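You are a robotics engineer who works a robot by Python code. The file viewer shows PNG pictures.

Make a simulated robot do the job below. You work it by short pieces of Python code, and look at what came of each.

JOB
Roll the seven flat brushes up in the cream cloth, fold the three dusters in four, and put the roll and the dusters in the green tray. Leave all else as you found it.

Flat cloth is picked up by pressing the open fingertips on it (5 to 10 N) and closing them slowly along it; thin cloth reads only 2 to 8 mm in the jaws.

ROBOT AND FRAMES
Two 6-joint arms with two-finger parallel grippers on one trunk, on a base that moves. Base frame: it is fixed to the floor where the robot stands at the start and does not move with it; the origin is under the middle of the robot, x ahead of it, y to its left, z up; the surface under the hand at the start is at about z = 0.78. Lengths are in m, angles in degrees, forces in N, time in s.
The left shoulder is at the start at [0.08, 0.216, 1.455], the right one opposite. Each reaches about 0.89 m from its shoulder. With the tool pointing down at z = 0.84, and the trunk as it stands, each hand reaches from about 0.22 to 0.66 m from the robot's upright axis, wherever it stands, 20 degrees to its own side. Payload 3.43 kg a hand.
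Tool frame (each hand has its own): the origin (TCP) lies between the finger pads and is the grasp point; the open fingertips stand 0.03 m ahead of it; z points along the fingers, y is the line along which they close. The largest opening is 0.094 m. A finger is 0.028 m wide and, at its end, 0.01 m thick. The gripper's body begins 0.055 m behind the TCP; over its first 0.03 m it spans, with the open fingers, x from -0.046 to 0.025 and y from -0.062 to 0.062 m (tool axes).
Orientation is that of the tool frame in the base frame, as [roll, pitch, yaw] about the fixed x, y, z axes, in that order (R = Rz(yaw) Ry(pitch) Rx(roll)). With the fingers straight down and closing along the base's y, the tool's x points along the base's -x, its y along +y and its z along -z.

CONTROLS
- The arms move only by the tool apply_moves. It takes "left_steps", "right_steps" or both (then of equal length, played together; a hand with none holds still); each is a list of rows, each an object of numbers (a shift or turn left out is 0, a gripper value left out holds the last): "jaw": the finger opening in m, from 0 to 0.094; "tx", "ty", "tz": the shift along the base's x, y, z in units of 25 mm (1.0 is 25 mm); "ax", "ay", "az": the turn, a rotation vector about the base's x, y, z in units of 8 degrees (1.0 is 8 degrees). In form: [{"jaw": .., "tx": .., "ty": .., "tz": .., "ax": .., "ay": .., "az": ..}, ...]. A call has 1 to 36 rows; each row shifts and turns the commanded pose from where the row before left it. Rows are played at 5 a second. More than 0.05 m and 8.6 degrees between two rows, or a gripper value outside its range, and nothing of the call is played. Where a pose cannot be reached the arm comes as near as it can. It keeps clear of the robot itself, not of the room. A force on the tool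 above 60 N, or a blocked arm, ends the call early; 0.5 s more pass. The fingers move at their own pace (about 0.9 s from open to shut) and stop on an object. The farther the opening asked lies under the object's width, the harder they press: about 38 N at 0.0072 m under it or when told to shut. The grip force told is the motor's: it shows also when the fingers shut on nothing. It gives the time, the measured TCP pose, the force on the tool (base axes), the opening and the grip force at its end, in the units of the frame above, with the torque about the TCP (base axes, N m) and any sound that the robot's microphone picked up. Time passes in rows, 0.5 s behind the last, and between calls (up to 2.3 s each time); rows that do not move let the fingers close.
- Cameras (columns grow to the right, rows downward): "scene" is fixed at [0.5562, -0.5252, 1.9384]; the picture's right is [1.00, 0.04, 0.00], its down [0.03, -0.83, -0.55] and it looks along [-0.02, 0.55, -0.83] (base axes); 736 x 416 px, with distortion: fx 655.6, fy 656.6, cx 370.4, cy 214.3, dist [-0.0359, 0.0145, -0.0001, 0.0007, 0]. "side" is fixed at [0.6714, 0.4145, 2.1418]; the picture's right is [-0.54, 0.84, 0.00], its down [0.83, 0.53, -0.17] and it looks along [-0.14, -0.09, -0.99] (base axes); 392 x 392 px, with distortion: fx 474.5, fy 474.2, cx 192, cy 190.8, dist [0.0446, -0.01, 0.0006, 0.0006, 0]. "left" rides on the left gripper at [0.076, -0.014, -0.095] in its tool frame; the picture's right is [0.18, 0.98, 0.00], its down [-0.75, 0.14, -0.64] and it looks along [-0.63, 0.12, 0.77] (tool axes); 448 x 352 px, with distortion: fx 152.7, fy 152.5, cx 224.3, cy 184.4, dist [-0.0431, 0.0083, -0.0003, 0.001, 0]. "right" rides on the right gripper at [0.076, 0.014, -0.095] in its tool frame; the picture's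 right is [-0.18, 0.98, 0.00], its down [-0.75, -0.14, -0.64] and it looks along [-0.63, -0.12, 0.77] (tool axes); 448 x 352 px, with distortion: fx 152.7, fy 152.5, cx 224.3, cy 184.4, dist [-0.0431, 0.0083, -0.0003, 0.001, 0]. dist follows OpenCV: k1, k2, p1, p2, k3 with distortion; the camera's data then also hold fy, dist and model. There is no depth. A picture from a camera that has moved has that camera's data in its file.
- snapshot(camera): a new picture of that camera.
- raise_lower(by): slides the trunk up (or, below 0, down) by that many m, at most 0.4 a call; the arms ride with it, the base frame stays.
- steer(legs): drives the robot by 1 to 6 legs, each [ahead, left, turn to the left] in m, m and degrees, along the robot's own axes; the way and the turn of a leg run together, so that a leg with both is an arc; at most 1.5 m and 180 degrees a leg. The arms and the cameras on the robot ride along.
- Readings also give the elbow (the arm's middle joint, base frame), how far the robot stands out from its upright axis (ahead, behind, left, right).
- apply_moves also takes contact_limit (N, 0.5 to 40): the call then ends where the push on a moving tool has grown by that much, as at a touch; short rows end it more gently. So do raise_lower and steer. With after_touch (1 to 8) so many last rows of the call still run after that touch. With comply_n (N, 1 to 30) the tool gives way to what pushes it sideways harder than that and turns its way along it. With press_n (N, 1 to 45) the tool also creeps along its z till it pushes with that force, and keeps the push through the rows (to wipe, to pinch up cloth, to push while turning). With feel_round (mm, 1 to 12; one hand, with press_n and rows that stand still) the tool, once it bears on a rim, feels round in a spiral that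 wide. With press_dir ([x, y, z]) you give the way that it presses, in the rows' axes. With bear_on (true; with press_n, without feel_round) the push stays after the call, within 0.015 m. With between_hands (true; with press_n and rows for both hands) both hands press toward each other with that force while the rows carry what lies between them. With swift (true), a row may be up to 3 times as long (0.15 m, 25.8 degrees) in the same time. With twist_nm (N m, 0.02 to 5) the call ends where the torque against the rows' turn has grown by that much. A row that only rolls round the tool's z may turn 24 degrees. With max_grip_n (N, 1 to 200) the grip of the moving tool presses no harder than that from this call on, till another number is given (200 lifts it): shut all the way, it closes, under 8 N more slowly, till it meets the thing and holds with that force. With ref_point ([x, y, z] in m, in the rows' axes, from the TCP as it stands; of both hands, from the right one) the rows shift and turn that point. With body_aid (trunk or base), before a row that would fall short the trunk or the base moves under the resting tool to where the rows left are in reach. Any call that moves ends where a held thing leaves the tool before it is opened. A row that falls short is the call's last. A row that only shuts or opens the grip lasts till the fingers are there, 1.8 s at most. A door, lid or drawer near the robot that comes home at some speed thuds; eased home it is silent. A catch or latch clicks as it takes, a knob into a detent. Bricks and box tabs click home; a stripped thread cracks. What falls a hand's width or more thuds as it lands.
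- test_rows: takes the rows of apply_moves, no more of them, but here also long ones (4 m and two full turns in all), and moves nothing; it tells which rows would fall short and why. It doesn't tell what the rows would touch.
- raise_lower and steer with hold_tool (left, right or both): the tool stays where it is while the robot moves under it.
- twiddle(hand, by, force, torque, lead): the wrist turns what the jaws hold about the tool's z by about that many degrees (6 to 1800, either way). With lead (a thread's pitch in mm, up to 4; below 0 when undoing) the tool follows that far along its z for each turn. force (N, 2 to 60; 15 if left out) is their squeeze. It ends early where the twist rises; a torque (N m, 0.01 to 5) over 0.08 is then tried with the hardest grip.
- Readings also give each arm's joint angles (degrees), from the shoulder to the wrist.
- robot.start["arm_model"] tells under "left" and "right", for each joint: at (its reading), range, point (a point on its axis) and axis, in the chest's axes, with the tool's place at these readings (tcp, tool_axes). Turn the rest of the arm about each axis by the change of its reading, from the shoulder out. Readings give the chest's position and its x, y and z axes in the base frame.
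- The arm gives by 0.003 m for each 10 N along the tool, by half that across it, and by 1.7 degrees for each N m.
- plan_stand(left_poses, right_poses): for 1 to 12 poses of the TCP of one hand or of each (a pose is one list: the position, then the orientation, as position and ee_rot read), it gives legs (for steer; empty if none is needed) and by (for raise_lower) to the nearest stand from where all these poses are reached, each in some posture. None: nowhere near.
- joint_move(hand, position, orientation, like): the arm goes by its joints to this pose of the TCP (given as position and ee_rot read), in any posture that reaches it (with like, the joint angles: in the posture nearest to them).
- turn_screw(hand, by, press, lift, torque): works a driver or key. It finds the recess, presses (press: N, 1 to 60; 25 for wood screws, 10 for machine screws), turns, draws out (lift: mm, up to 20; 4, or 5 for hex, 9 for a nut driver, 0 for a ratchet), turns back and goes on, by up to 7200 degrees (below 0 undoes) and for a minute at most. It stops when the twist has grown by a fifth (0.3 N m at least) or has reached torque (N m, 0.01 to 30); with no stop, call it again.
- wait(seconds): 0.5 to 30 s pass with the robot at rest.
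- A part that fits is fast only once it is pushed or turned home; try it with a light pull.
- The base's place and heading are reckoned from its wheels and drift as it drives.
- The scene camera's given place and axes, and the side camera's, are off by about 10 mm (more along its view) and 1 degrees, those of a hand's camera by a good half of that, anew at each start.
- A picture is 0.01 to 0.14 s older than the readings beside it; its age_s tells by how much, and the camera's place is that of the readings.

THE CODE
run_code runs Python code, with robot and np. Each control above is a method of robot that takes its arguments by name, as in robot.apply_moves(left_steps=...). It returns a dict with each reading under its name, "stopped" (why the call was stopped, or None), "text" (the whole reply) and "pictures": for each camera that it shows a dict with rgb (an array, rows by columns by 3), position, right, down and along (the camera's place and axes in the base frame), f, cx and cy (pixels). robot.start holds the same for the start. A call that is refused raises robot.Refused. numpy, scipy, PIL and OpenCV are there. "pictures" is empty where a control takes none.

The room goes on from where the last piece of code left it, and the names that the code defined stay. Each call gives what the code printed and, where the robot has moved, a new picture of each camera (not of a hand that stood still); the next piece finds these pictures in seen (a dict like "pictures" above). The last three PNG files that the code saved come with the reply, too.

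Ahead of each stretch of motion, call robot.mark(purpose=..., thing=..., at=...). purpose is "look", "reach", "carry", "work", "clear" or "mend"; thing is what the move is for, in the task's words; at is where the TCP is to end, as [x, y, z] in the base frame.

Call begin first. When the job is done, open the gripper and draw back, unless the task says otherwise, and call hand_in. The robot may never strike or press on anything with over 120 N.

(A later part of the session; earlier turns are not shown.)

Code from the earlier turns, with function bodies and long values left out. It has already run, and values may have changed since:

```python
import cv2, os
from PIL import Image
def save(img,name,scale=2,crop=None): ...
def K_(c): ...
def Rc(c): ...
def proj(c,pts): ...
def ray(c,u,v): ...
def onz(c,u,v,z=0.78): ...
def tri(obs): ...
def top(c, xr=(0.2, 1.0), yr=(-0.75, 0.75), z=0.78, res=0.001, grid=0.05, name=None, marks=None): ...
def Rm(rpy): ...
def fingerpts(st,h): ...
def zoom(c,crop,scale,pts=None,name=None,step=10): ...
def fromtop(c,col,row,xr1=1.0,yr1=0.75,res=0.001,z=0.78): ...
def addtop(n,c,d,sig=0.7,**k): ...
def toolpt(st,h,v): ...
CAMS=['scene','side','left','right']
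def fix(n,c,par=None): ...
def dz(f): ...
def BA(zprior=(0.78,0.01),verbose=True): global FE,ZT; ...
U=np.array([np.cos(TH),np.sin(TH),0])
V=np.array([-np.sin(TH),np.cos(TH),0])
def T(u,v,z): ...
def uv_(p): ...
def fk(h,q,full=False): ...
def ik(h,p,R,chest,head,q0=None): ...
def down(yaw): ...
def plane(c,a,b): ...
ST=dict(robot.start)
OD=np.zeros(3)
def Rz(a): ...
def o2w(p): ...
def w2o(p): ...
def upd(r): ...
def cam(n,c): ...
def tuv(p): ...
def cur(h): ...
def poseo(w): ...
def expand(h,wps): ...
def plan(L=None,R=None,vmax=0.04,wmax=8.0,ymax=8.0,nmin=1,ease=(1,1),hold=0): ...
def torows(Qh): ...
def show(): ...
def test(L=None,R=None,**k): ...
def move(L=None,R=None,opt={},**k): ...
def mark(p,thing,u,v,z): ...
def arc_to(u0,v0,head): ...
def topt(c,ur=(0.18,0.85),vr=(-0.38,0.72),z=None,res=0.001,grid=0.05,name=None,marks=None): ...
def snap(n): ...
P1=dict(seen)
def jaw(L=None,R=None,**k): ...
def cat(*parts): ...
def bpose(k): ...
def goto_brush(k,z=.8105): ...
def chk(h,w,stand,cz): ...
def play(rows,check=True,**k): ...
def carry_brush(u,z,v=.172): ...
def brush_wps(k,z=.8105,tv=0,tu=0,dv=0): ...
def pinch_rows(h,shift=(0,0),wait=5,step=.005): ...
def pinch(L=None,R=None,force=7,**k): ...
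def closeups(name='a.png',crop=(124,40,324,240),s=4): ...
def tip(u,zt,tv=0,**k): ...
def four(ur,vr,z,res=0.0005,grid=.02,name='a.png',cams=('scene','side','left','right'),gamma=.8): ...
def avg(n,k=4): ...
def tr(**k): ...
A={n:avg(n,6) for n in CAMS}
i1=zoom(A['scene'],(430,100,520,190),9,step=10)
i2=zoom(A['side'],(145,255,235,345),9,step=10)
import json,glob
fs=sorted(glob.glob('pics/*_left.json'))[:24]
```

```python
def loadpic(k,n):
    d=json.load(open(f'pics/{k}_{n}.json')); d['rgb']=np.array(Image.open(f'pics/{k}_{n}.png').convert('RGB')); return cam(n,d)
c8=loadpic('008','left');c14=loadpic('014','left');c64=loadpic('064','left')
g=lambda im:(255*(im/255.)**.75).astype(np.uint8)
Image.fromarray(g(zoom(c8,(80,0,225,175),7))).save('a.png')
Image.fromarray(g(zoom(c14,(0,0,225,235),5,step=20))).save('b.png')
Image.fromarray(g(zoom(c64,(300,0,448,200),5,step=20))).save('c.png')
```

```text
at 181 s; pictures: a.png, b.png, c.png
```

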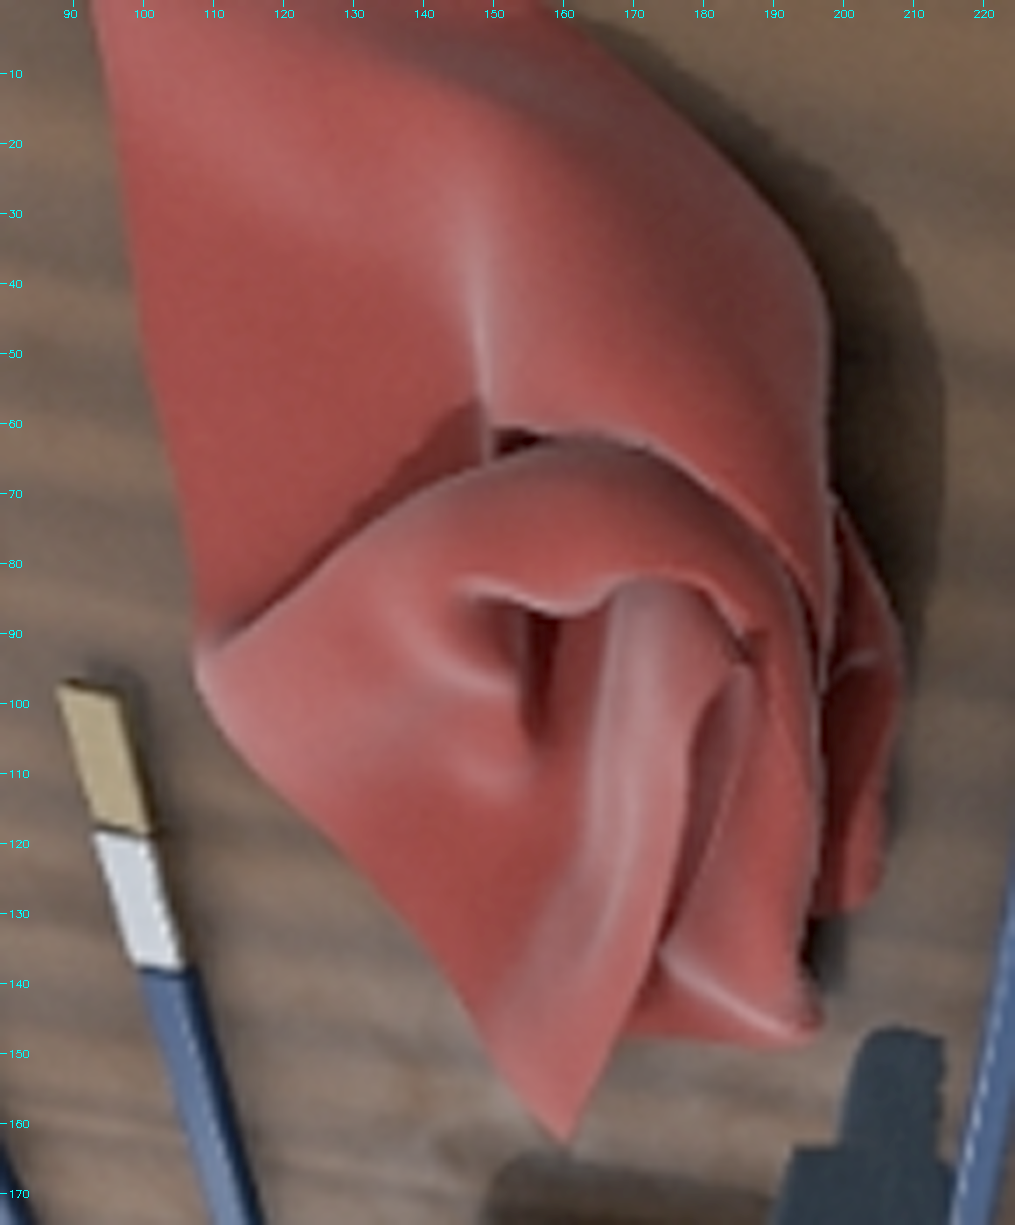

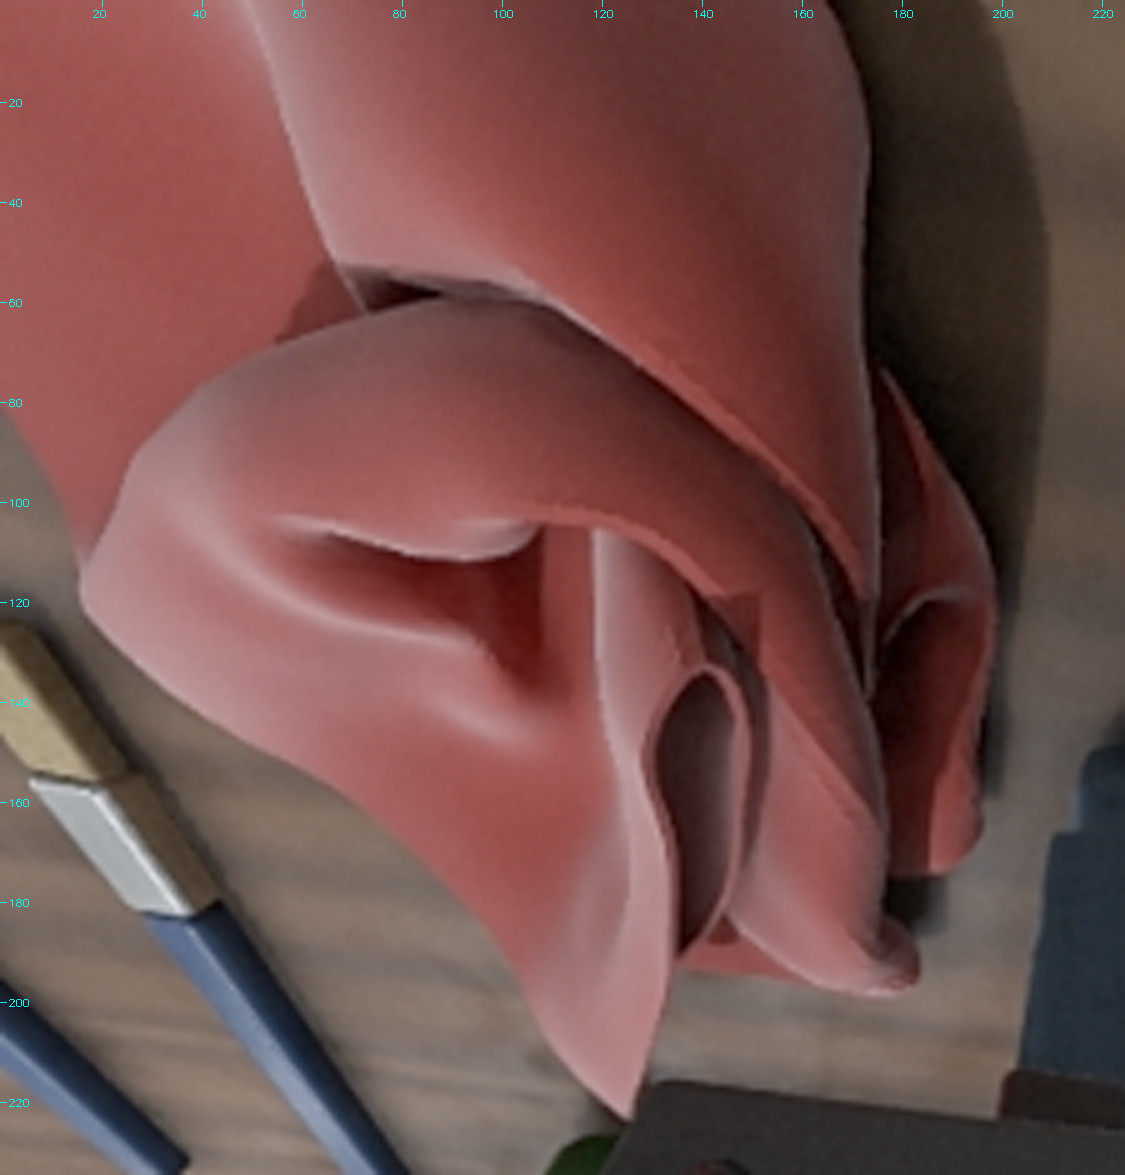

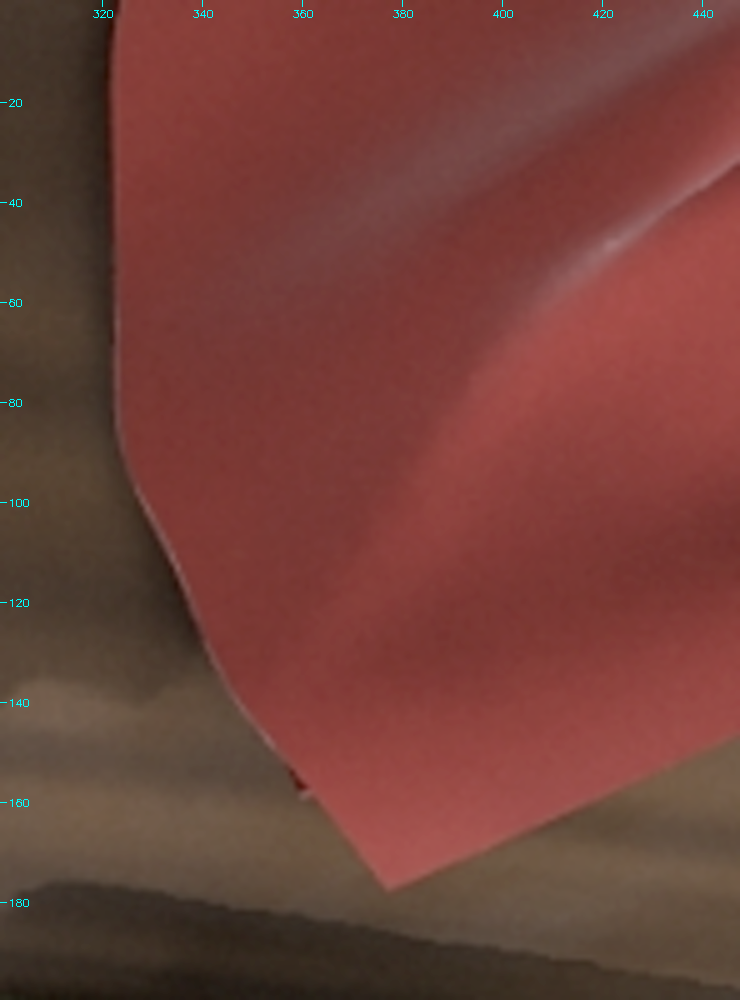

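```python
A['c8']=c8;A['c14']=c14;A['c64']=c64;A['p1']=cam('left',P1['left'])
print('B',tr(scene=(473,171.8),side=(160,275.7),c8=(160,163),c14=(126,223),c64=(377.5,177.5)))
print('B',tr(scene=(473,171.8),side=(160,275.7)))
print('A',tr(scene=(453,110.5),side=(229,306.5),p1=(273,194)))
print('mid edge',tr(scene=(440.5,146.5),side=(200.5,274.5),c8=(107.5,95),c14=(15.5,118)))
print('far right',tr(scene=(497,171),side=(154.5,296),c8=(196,147),c14=(182,196)))
print('loop top',tr(scene=(493.5,129.5),c8=(185,95),c14=(141,133)))
print('low layer tip',tr(scene=(466,171.5),c64=(360,159)))
i1=topt(A['scene'],ur=(.53,.73),vr=(.43,.70),res=.0004,z=.805,grid=.02);i2=topt(A['side'],ur=(.53,.73),vr=(.43,.70),res=.0004,z=.805,grid=.02)
i3=topt(A['scene'],ur=(.53,.73),vr=(.43,.70),res=.0004,z=.782,grid=.02);i4=topt(A['side'],ur=(.53,.73),vr=(.43,.70),res=.0004,z=.782,grid=.02)
Image.fromarray(g(np.vstack([np.hstack([i1,i2]),np.hstack([i3,i4])]))).save('a.png')
```

```text
B (array([0.6441, 0.4705, 0.8107]), [array([-0.9, -0.1]), array([-0.3, -0.4]), array([ 1. , -0.3]), array([0. , 0.7]), array([ 2.4, -1.2])])
B (array([0.6452, 0.4718, 0.8089]), [array([-0.4, -0. ]), array([-0.2,  0.2])])
A (array([0.5758, 0.6685, 0.7793]), [array([-0.2, -0.2]), array([-0.1,  0.2]), array([-0.2, -0.1])])
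mid edge (array([0.565 , 0.5496, 0.7842]), [array([ 0.2, -0.3]), array([-0.3, -0.6]), array([ 0.2, -0.9]), array([ 0., -0.])])
far right (array([0.6953, 0.4991, 0.7895]), [array([-1. ,  0.1]), array([0.3, 0.2]), array([0.6, 0.1]), array([1.2, 1.1])])
loop top (array([0.6783, 0.5804, 0.8299]), [array([1.3, 0.8]), array([-1.4, -0.8]), array([-4., -1.])])
low layer tip (array([0.6307, 0.4764, 0.7997]), [array([-0.2,  0.2]), array([ 0.8, -0.1])])
at 181 s; pictures: a.png
```

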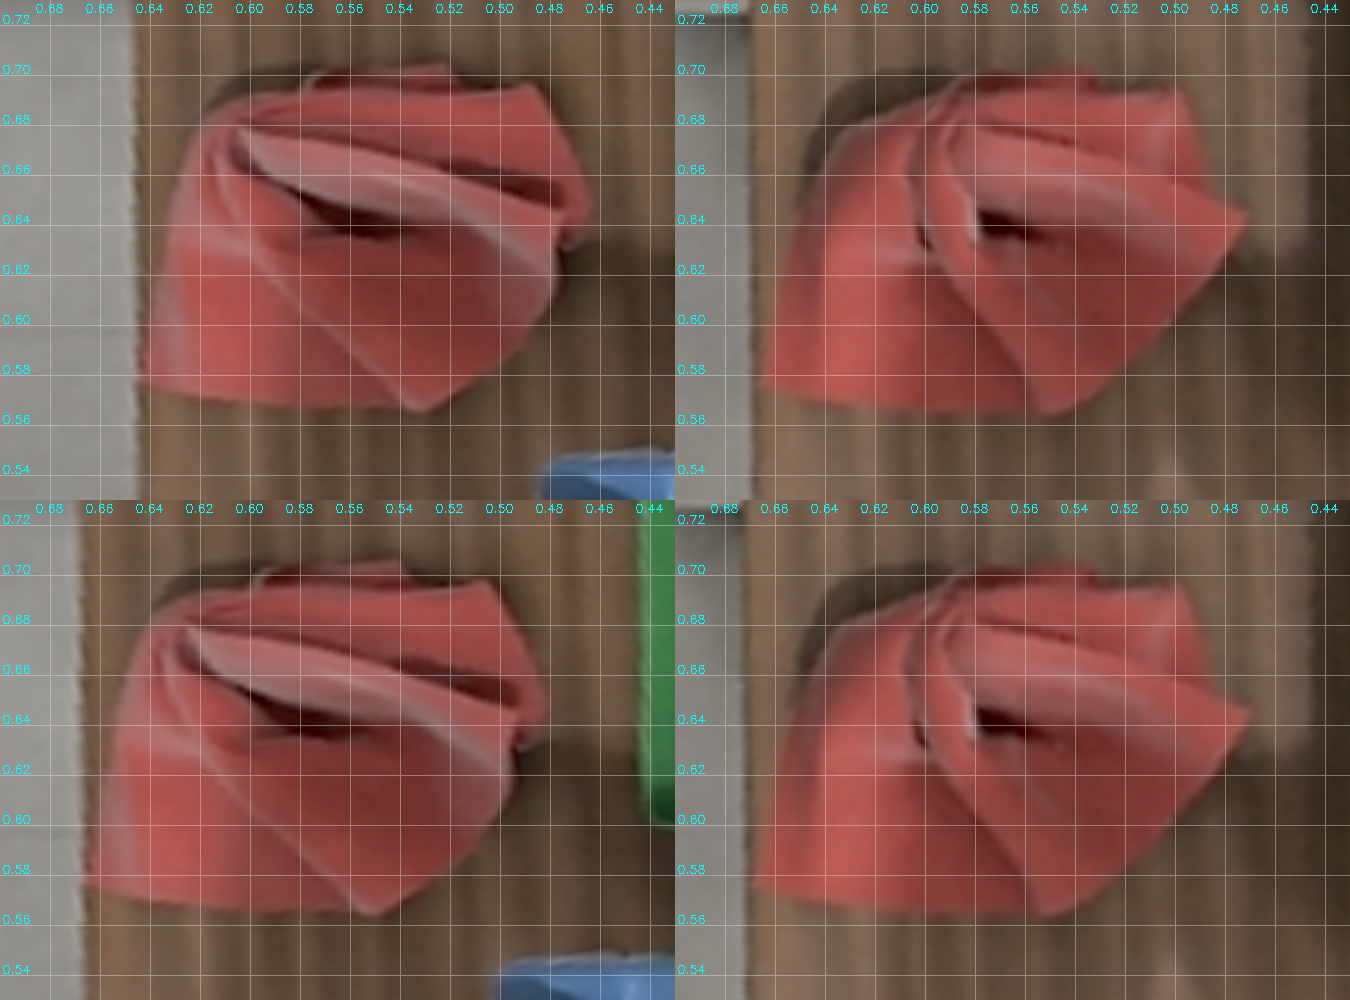

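```python
for stand in [(0.02,.33,10),(0.0,.38,2),(0.01,.38,8),(-0.02,.46,-10)]:
    print(stand)
    for h,w,cz in [('left',(.594,.647,.81,90),1.35),('right',(.64,.488,.822,284),1.35),('left',(.55,.595,1.08,90,0,-15),1.47),('right',(.55,.375,1.08,270,0,-15),1.47),('left',(.27,.595,.815,90),1.47),('right',(.27,.375,.815,270),1.47),('left',(.39,.595,.96,90),1.47),('right',(.39,.375,.96,270),1.47),('left',(.47,.595,.815,90),1.47),('right',(.47,.375,.815,270),1.47)]:
        print('  ',h,w,chk(h,w,stand,cz))
```

```text
(0.02, 0.33, 10)
   left (0.594, 0.647, 0.81, 90) ([-11, 43, 0, 36, 0, -79, -99], 0.0, 0.506)
   right (0.64, 0.488, 0.822, 284) ([-15, 41, 0, 42, 0, -83, -69], 0.0, 0.489)
   left (0.55, 0.595, 1.08, 90, 0, -15) ([-16, 24, 0, 95, 1, -104, -94], 0.0, 0.418)
   right (0.55, 0.375, 1.08, 270, 0, -15) ([-14, 13, 0, 113, -9, -113, -61], 0.0, 0.374)
   left (0.27, 0.595, 0.815, 90) ([-12, -15, 0, 95, 0, -80, -98], 0.0, 0.274)
   right (0.27, 0.375, 0.815, 270) ([-45, -16, 0, 96, 0, -80, -25], 0.0, 0.309)
   left (0.39, 0.595, 0.96, 90) ([-15, 3, 0, 104, 0, -107, -95], 0.0, 0.332)
   right (0.39, 0.375, 0.96, 270) ([-25, -6, 0, 113, 0, -107, -45], 0.0, 0.301)
   left (0.47, 0.595, 0.815, 90) ([-16, 19, 0, 55, 0, -75, -94], 0.0, 0.397)
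   right (0.47, 0.375, 0.815, 270) ([-16, 5, 0, 75, 0, -80, -54], 0.0, 0.339)
(0.0, 0.38, 2)
   left (0.594, 0.647, 0.81, 90) ([-8, 38, 0, 46, 0, -84, -94], 0.0, 0.494)
   right (0.64, 0.488, 0.822, 284) ([-18, 51, 0, 24, 0, -74, -74], 0.0, 0.514)
   left (0.55, 0.595, 1.08, 90, 0, -15) ([-14, 22, 0, 98, 0, -105, -89], 0.0, 0.413)
   right (0.55, 0.375, 1.08, 270, 0, -15) ([-15, 16, 0, 108, -7, -110, -66], 0.0, 0.386)
   left (0.27, 0.595, 0.815, 90) ([-15, -17, 0, 97, 0, -80, -87], 0.0, 0.273)
   right (0.27, 0.375, 0.815, 270) ([-40, -16, 0, 96, 0, -80, -38], 0.0, 0.303)
   left (0.39, 0.595, 0.96, 90) ([-14, 1, 0, 106, 0, -107, -88], 0.0, 0.325)
   right (0.39, 0.375, 0.96, 270) ([-23, -4, 0, 111, 0, -107, -55], 0.0, 0.305)
   left (0.47, 0.595, 0.815, 90) ([-14, 16, 0, 60, 0, -76, -88], 0.0, 0.387)
   right (0.47, 0.375, 0.815, 270) ([-17, 9, 0, 70, 0, -79, -61], 0.0, 0.353)
(0.01, 0.38, 8)
   left (0.594, 0.647, 0.81, 90) ([-14, 42, 0, 39, 0, -80, -94], 0.0, 0.495)
   right (0.64, 0.488, 0.822, 284) ([-13, 38, 0, 48, 0, -86, -73], 0.0, 0.483)
   left (0.55, 0.595, 1.08, 90, 0, -15) ([-20, 24, 0, 95, 0, -104, -88], 0.0, 0.41)
   right (0.55, 0.375, 1.08, 270, 0, -15) ([-9, 11, 0, 115, -7, -112, -67], 0.0, 0.372)
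   left (0.27, 0.595, 0.815, 90) ([-21, -15, 0, 95, 0, -80, -87], 0.0, 0.283)
   right (0.27, 0.375, 0.815, 270) ([-38, -21, 0, 99, 0, -79, -34], 0.0, 0.306)
   left (0.39, 0.595, 0.96, 90) ([-20, 3, 0, 103, 0, -107, -88], 0.0, 0.328)
   right (0.39, 0.375, 0.96, 270) ([-18, -9, 0, 116, 0, -107, -54], 0.0, 0.293)
   left (0.47, 0.595, 0.815, 90) ([-20, 19, 0, 55, 0, -75, -88], 0.0, 0.389)
   right (0.47, 0.375, 0.815, 270) ([-11, 3, 0, 77, 0, -80, -61], 0.0, 0.335)
(-0.02, 0.46, -10)
   left (0.594, 0.647, 0.81, 90) ([-3, 31, 0, 58, 0, -89, -87], 0.0, 0.474)
   right (0.64, 0.488, 0.822, 284) ([-23, 56, 0, 12, 0, -65, -81], 16.3, 0.513)
   left (0.55, 0.595, 1.08, 90, 0, -15) ([-10, 19, 0, 103, -3, -107, -81], 0.0, 0.407)
   right (0.55, 0.375, 1.08, 270, 0, -15) ([-17, 21, 0, 100, -4, -107, -75], 0.0, 0.403)
   left (0.27, 0.595, 0.815, 90) ([-21, -19, 0, 98, 0, -79, -69], 0.0, 0.279)
   right (0.27, 0.375, 0.815, 270) ([-32, -15, 0, 95, 0, -80, -58], 0.0, 0.294)
   left (0.39, 0.595, 0.96, 90) ([-14, -2, 0, 109, 0, -107, -76], 0.0, 0.314)
   right (0.39, 0.375, 0.96, 270) ([-22, 1, 0, 106, 0, -107, -68], 0.0, 0.32)
   left (0.47, 0.595, 0.815, 90) ([-11, 13, 0, 65, 0, -77, -79], 0.0, 0.378)
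   right (0.47, 0.375, 0.815, 270) ([-18, 15, 0, 61, 0, -77, -72], 0.0, 0.376)
at 181 s; pictures: none, as the robot has not moved
```

```python
mark('reach','red duster corners',.594,.647,.812)
upd(robot.steer(legs=arc_to(0.005,0.38,6)));show();print(ST['robot x, y, heading'])
move([dict(u=.594,v=.645,z=.915,yaw=90,tu=0,tv=0,jaw=.031)],[dict(u=.64,v=.486,z=.935,yaw=284,tu=0,tv=0,jaw=.05)]);show()
A['left']=snap('left');A['right']=snap('right')
i1=topt(A['left'],ur=(.52,.72),vr=(.52,.72),res=.0003,z=.78,grid=.02,marks=[(.5758,.6685)]);i2=topt(A['right'],ur=(.52,.72),vr=(.38,.58),res=.0003,z=.81,grid=.02,marks=[(.6445,.471)])
Image.fromarray(g(np.hstack([i1[:666,:666],i2[:666,:666]]))).save('a.png');closeups('b.png',crop=(124,40,324,240))
```

```text
left uvz [0.4692 0.6621 0.8924] ori [105.9  -0.   -0.2] gap 0.0502 grip 0.1 F [-0.3, -0.3, 0.2] q [-10, 15, 0, 81, 0, -96, -80]
right uvz [0.5027 0.3701 0.8927] ori [285.7   0.1   0.1] gap 0.0502 grip 0.1 F [1.7, -0.8, 0.9] q [-9, 7, 0, 92, 0, -99, -81]
chest z 1.4392 t 182.9 stopped None
[0.0682, 0.3781, 5.6]
left uvz [0.5942 0.6438 0.9145] ori [89.9  0.2  0.1] gap 0.0319 grip 0.1 F [-0.2, -1.0, 0.7] q [-13, 40, 0, 45, 0, -85, -93]
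right uvz [0.6402 0.4838 0.9351] ori [283.8   0.    0. ] gap 0.0502 grip 0.0 F [1.0, -0.2, 0.3] q [-14, 40, 0, 49, 0, -89, -74]
chest z 1.4394 t 185.2 stopped None
at 185 s; pictures: scene, right, left, side, a.png, b.png
```

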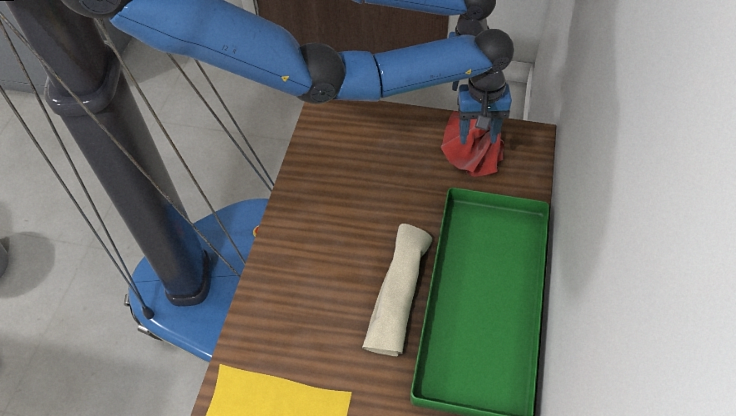

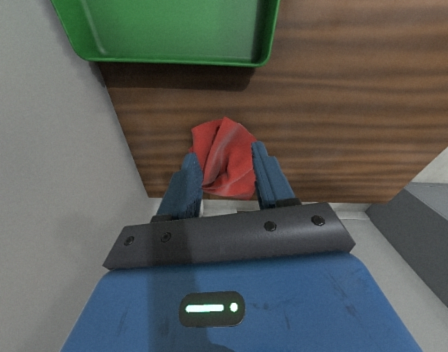

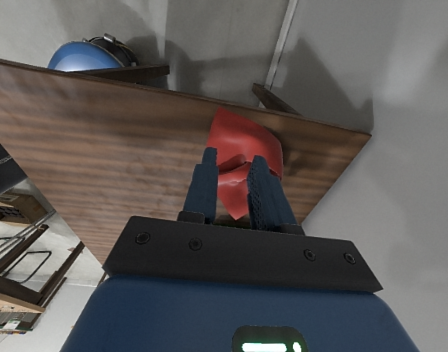

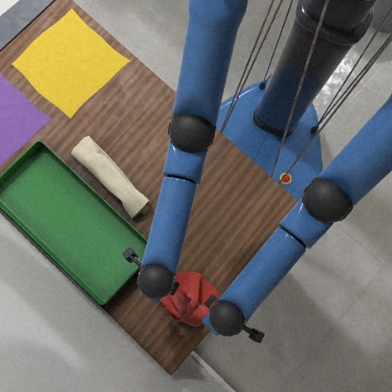

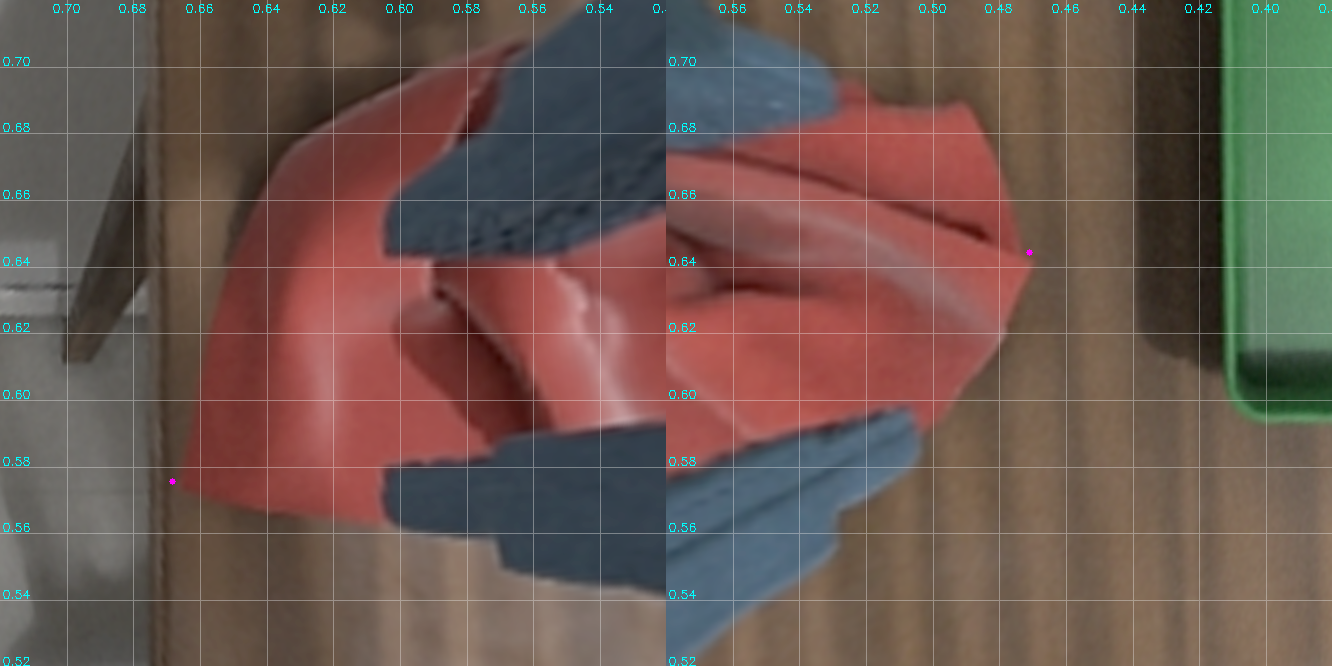

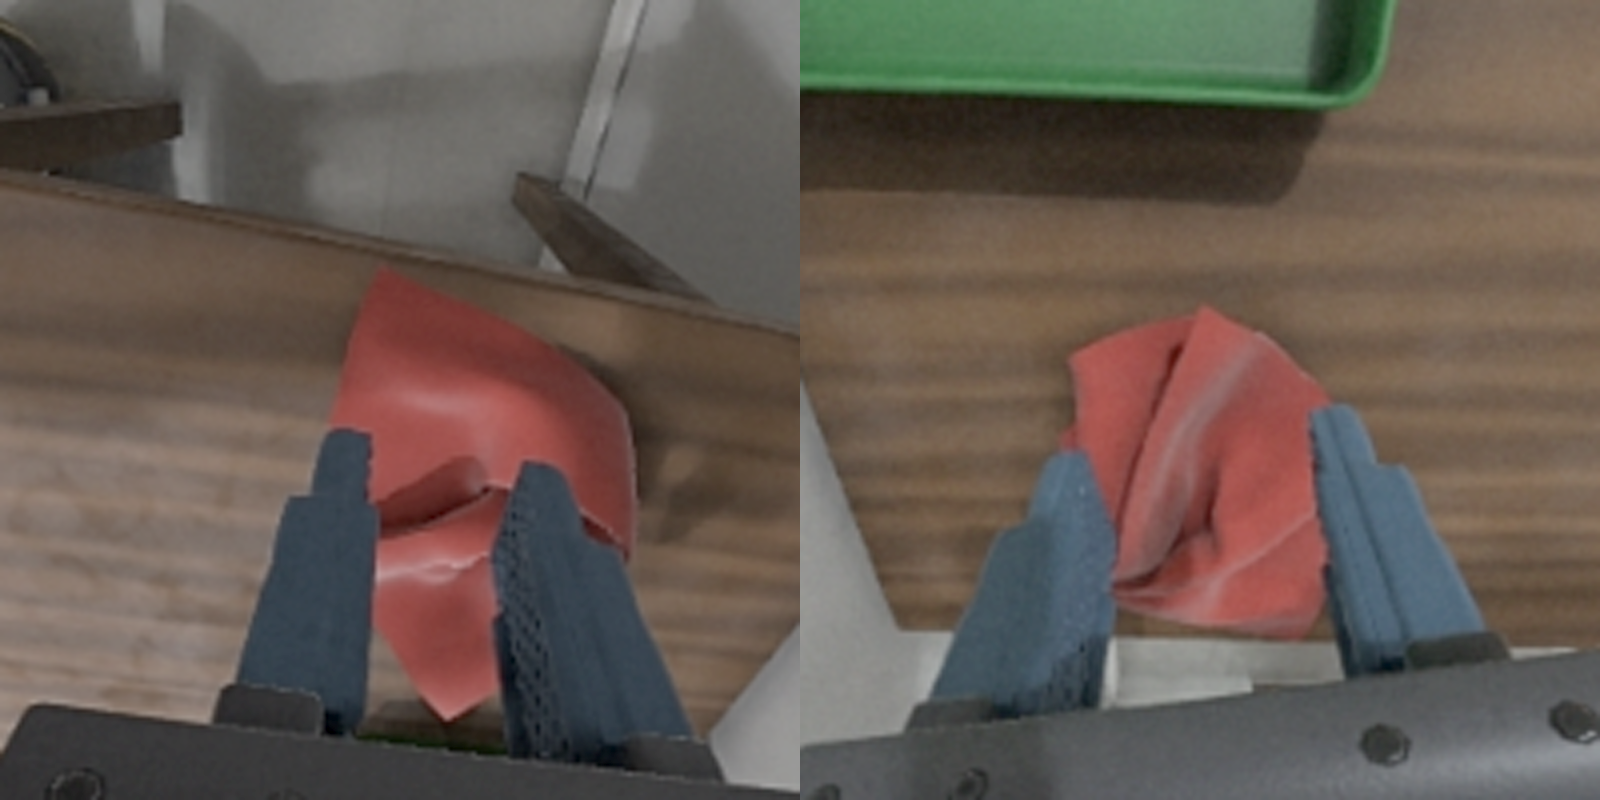

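```python
OD[:2]+=(0.003*U+0.001*V)[:2]
upd(robot.raise_lower(by=-0.085))
move([dict(u=.596,v=.645,z=.816,yaw=91,tu=0,tv=0)],[dict(u=.640,v=.488,z=.824,yaw=284,tu=0,tv=0)],vmax=.01);show()
closeups('b.png',crop=(149,70,299,220),s=5)
zoom(avg('scene'),(420,80,530,190),9,name='a.png',step=10);
```

```text
left uvz [0.5957 0.6452 0.8158] ori [90.9 -0.3  0.1] gap 0.0319 grip 0.1 F [0.3, -1.5, 0.5] q [-13, 41, 0, 41, 0, -82, -92]
right uvz [0.6394 0.4885 0.8232] ori [284.3  -0.1   0.1] gap 0.0502 grip 0.0 F [0.1, 0.7, 1.7] q [-14, 41, 0, 42, 0, -83, -74]
chest z 1.3542 t 188.2 stopped None
at 188 s; pictures: scene, right, left, side, b.png, a.png
```

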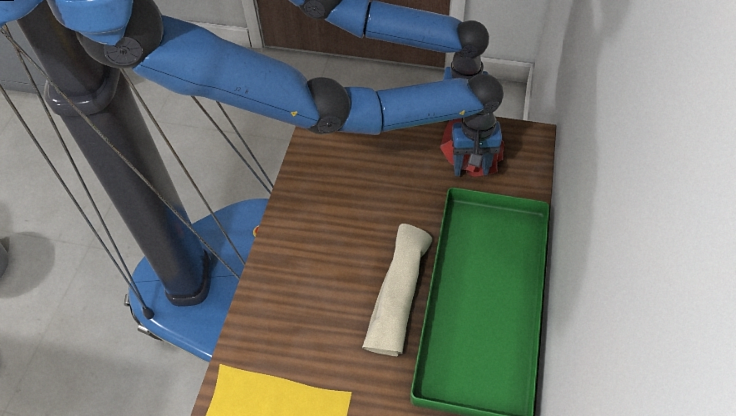

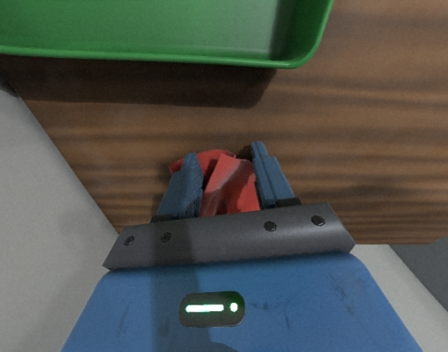

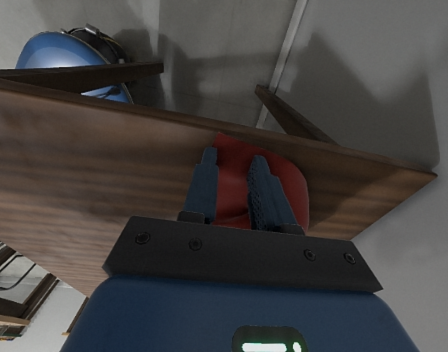

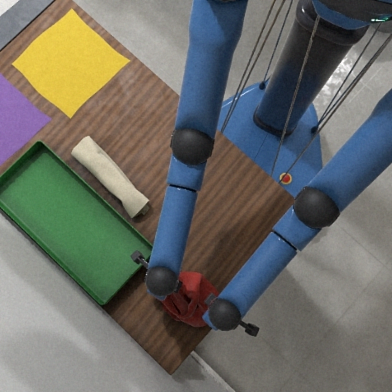

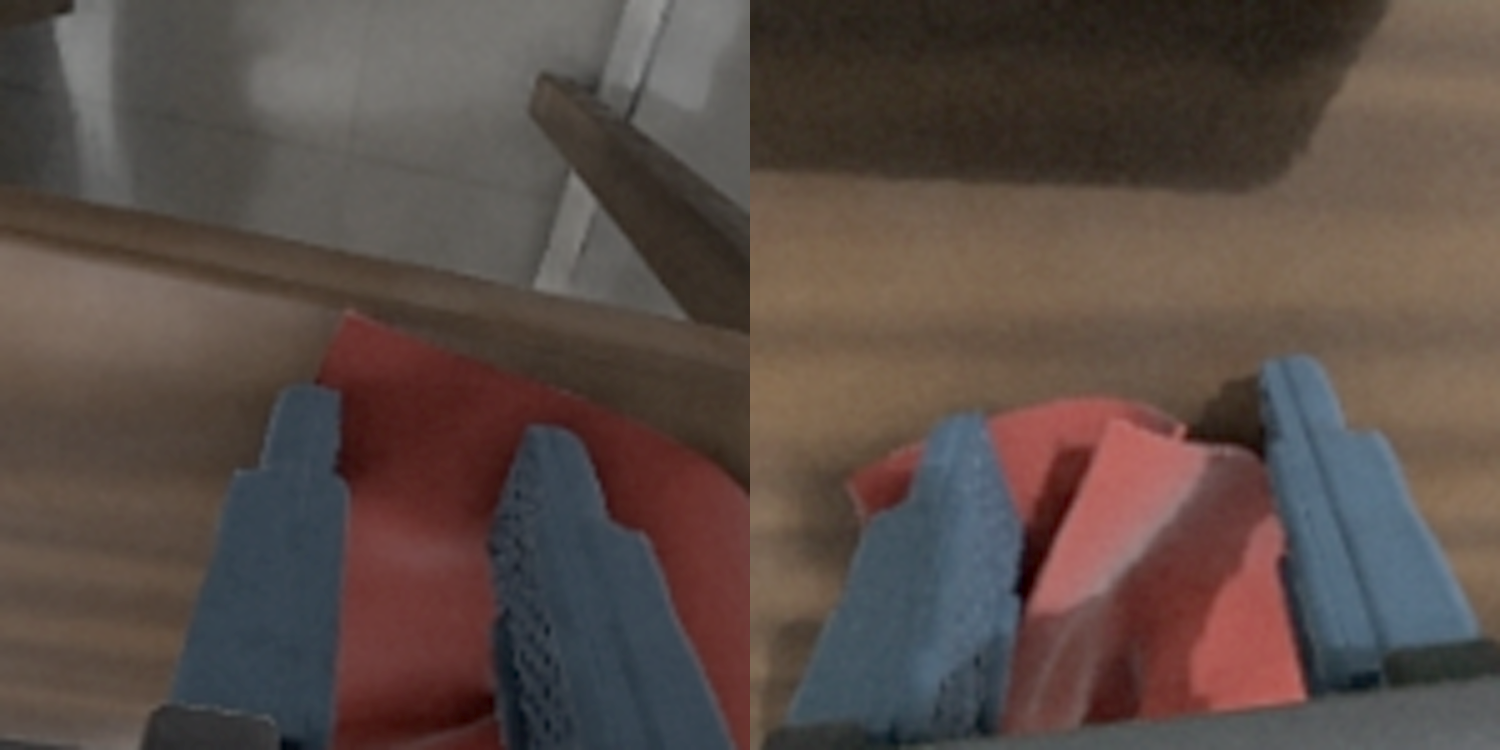

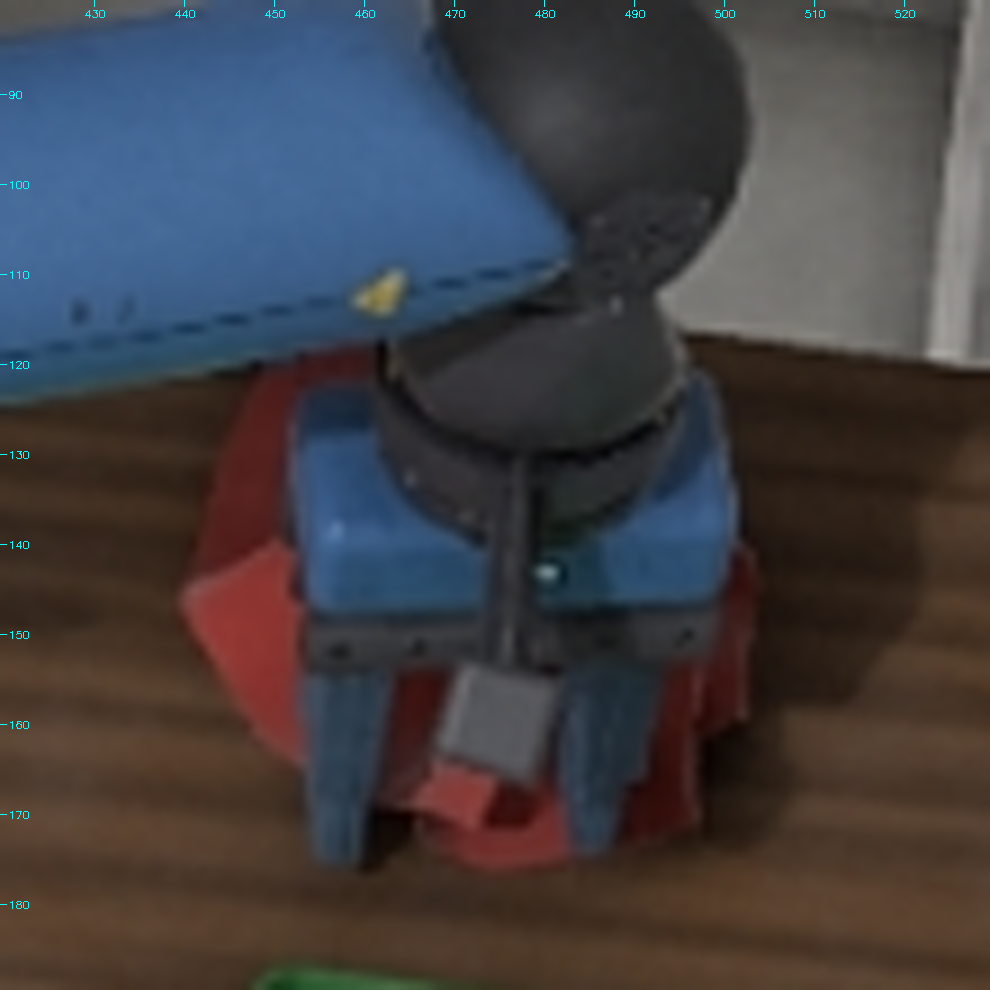

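```python
A['right']=snap('right');A['scene']=avg('scene')
print('low tip',tr(scene=(465.7,171),right=(235.5,155)), tr(right=(235.5,155),c64=(360,159)))
print('arc',tr(scene=(474,176),right=(216.5,149)))
print('B',tr(scene=(473.2,171.5),right=(221.3,153.5)))
print('far right',tr(scene=(497,171),right=(168,166)))
i=zoom(A['right'],(160,130,270,215),12,step=10);Image.fromarray(g(i)).save('a.png')
```

```text
low tip (array([0.6302, 0.4804, 0.7967]), [array([0., 0.]), array([0.1, 0.1])]) (array([0.6303, 0.4772, 0.8006]), [array([ 0.7, -0.9]), array([ 1.7, -0.5])])
arc (array([0.649 , 0.4849, 0.778 ]), [array([-0.4, -0. ]), array([-0.8,  0. ])])
B (array([0.6449, 0.4721, 0.81  ]), [array([-0.6, -0.2]), array([-1.7, -0.3])])
far right (array([0.6977, 0.502 , 0.787 ]), [array([ 0. , -0.1]), array([ 0.1, -0.2])])
at 188 s; pictures: a.png
```

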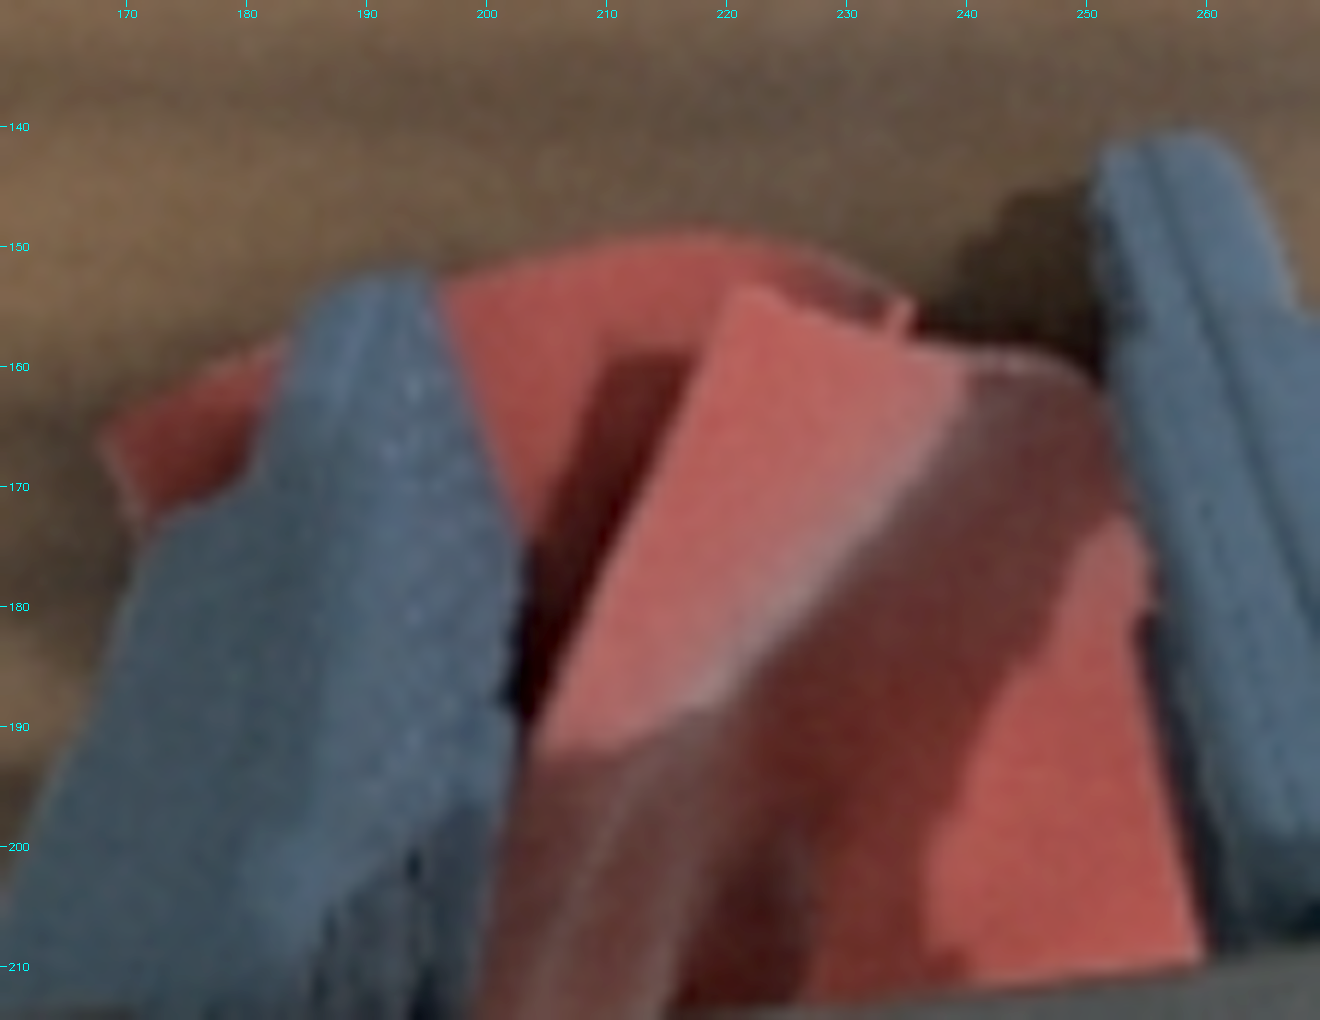

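```python
show()
```

```text
left uvz [0.5957 0.6452 0.8158] ori [90.9 -0.3  0.1] gap 0.0319 grip 0.1 F [0.3, -1.5, 0.5] q [-13, 41, 0, 41, 0, -82, -92]
right uvz [0.6394 0.4885 0.8232] ori [284.3  -0.1   0.1] gap 0.0502 grip 0.0 F [0.1, 0.7, 1.7] q [-14, 41, 0, 42, 0, -83, -74]
chest z 1.3542 t 188.2 stopped None
at 188 s; pictures: none, as the robot has not moved
```

```python
A={n:avg(n) for n in ('scene','side','left','right')}
Image.fromarray(cv2.resize(A['scene']['rgb'],None,fx=2,fy=2,interpolation=cv2.INTER_CUBIC)).save('a.png')
closeups('b.png',crop=(104,40,344,280),s=3)
Image.fromarray(cv2.resize(A['side']['rgb'],None,fx=3,fy=3,interpolation=cv2.INTER_CUBIC)).save('c.png')
```

```text
at 188 s; pictures: a.png, b.png, c.png
```

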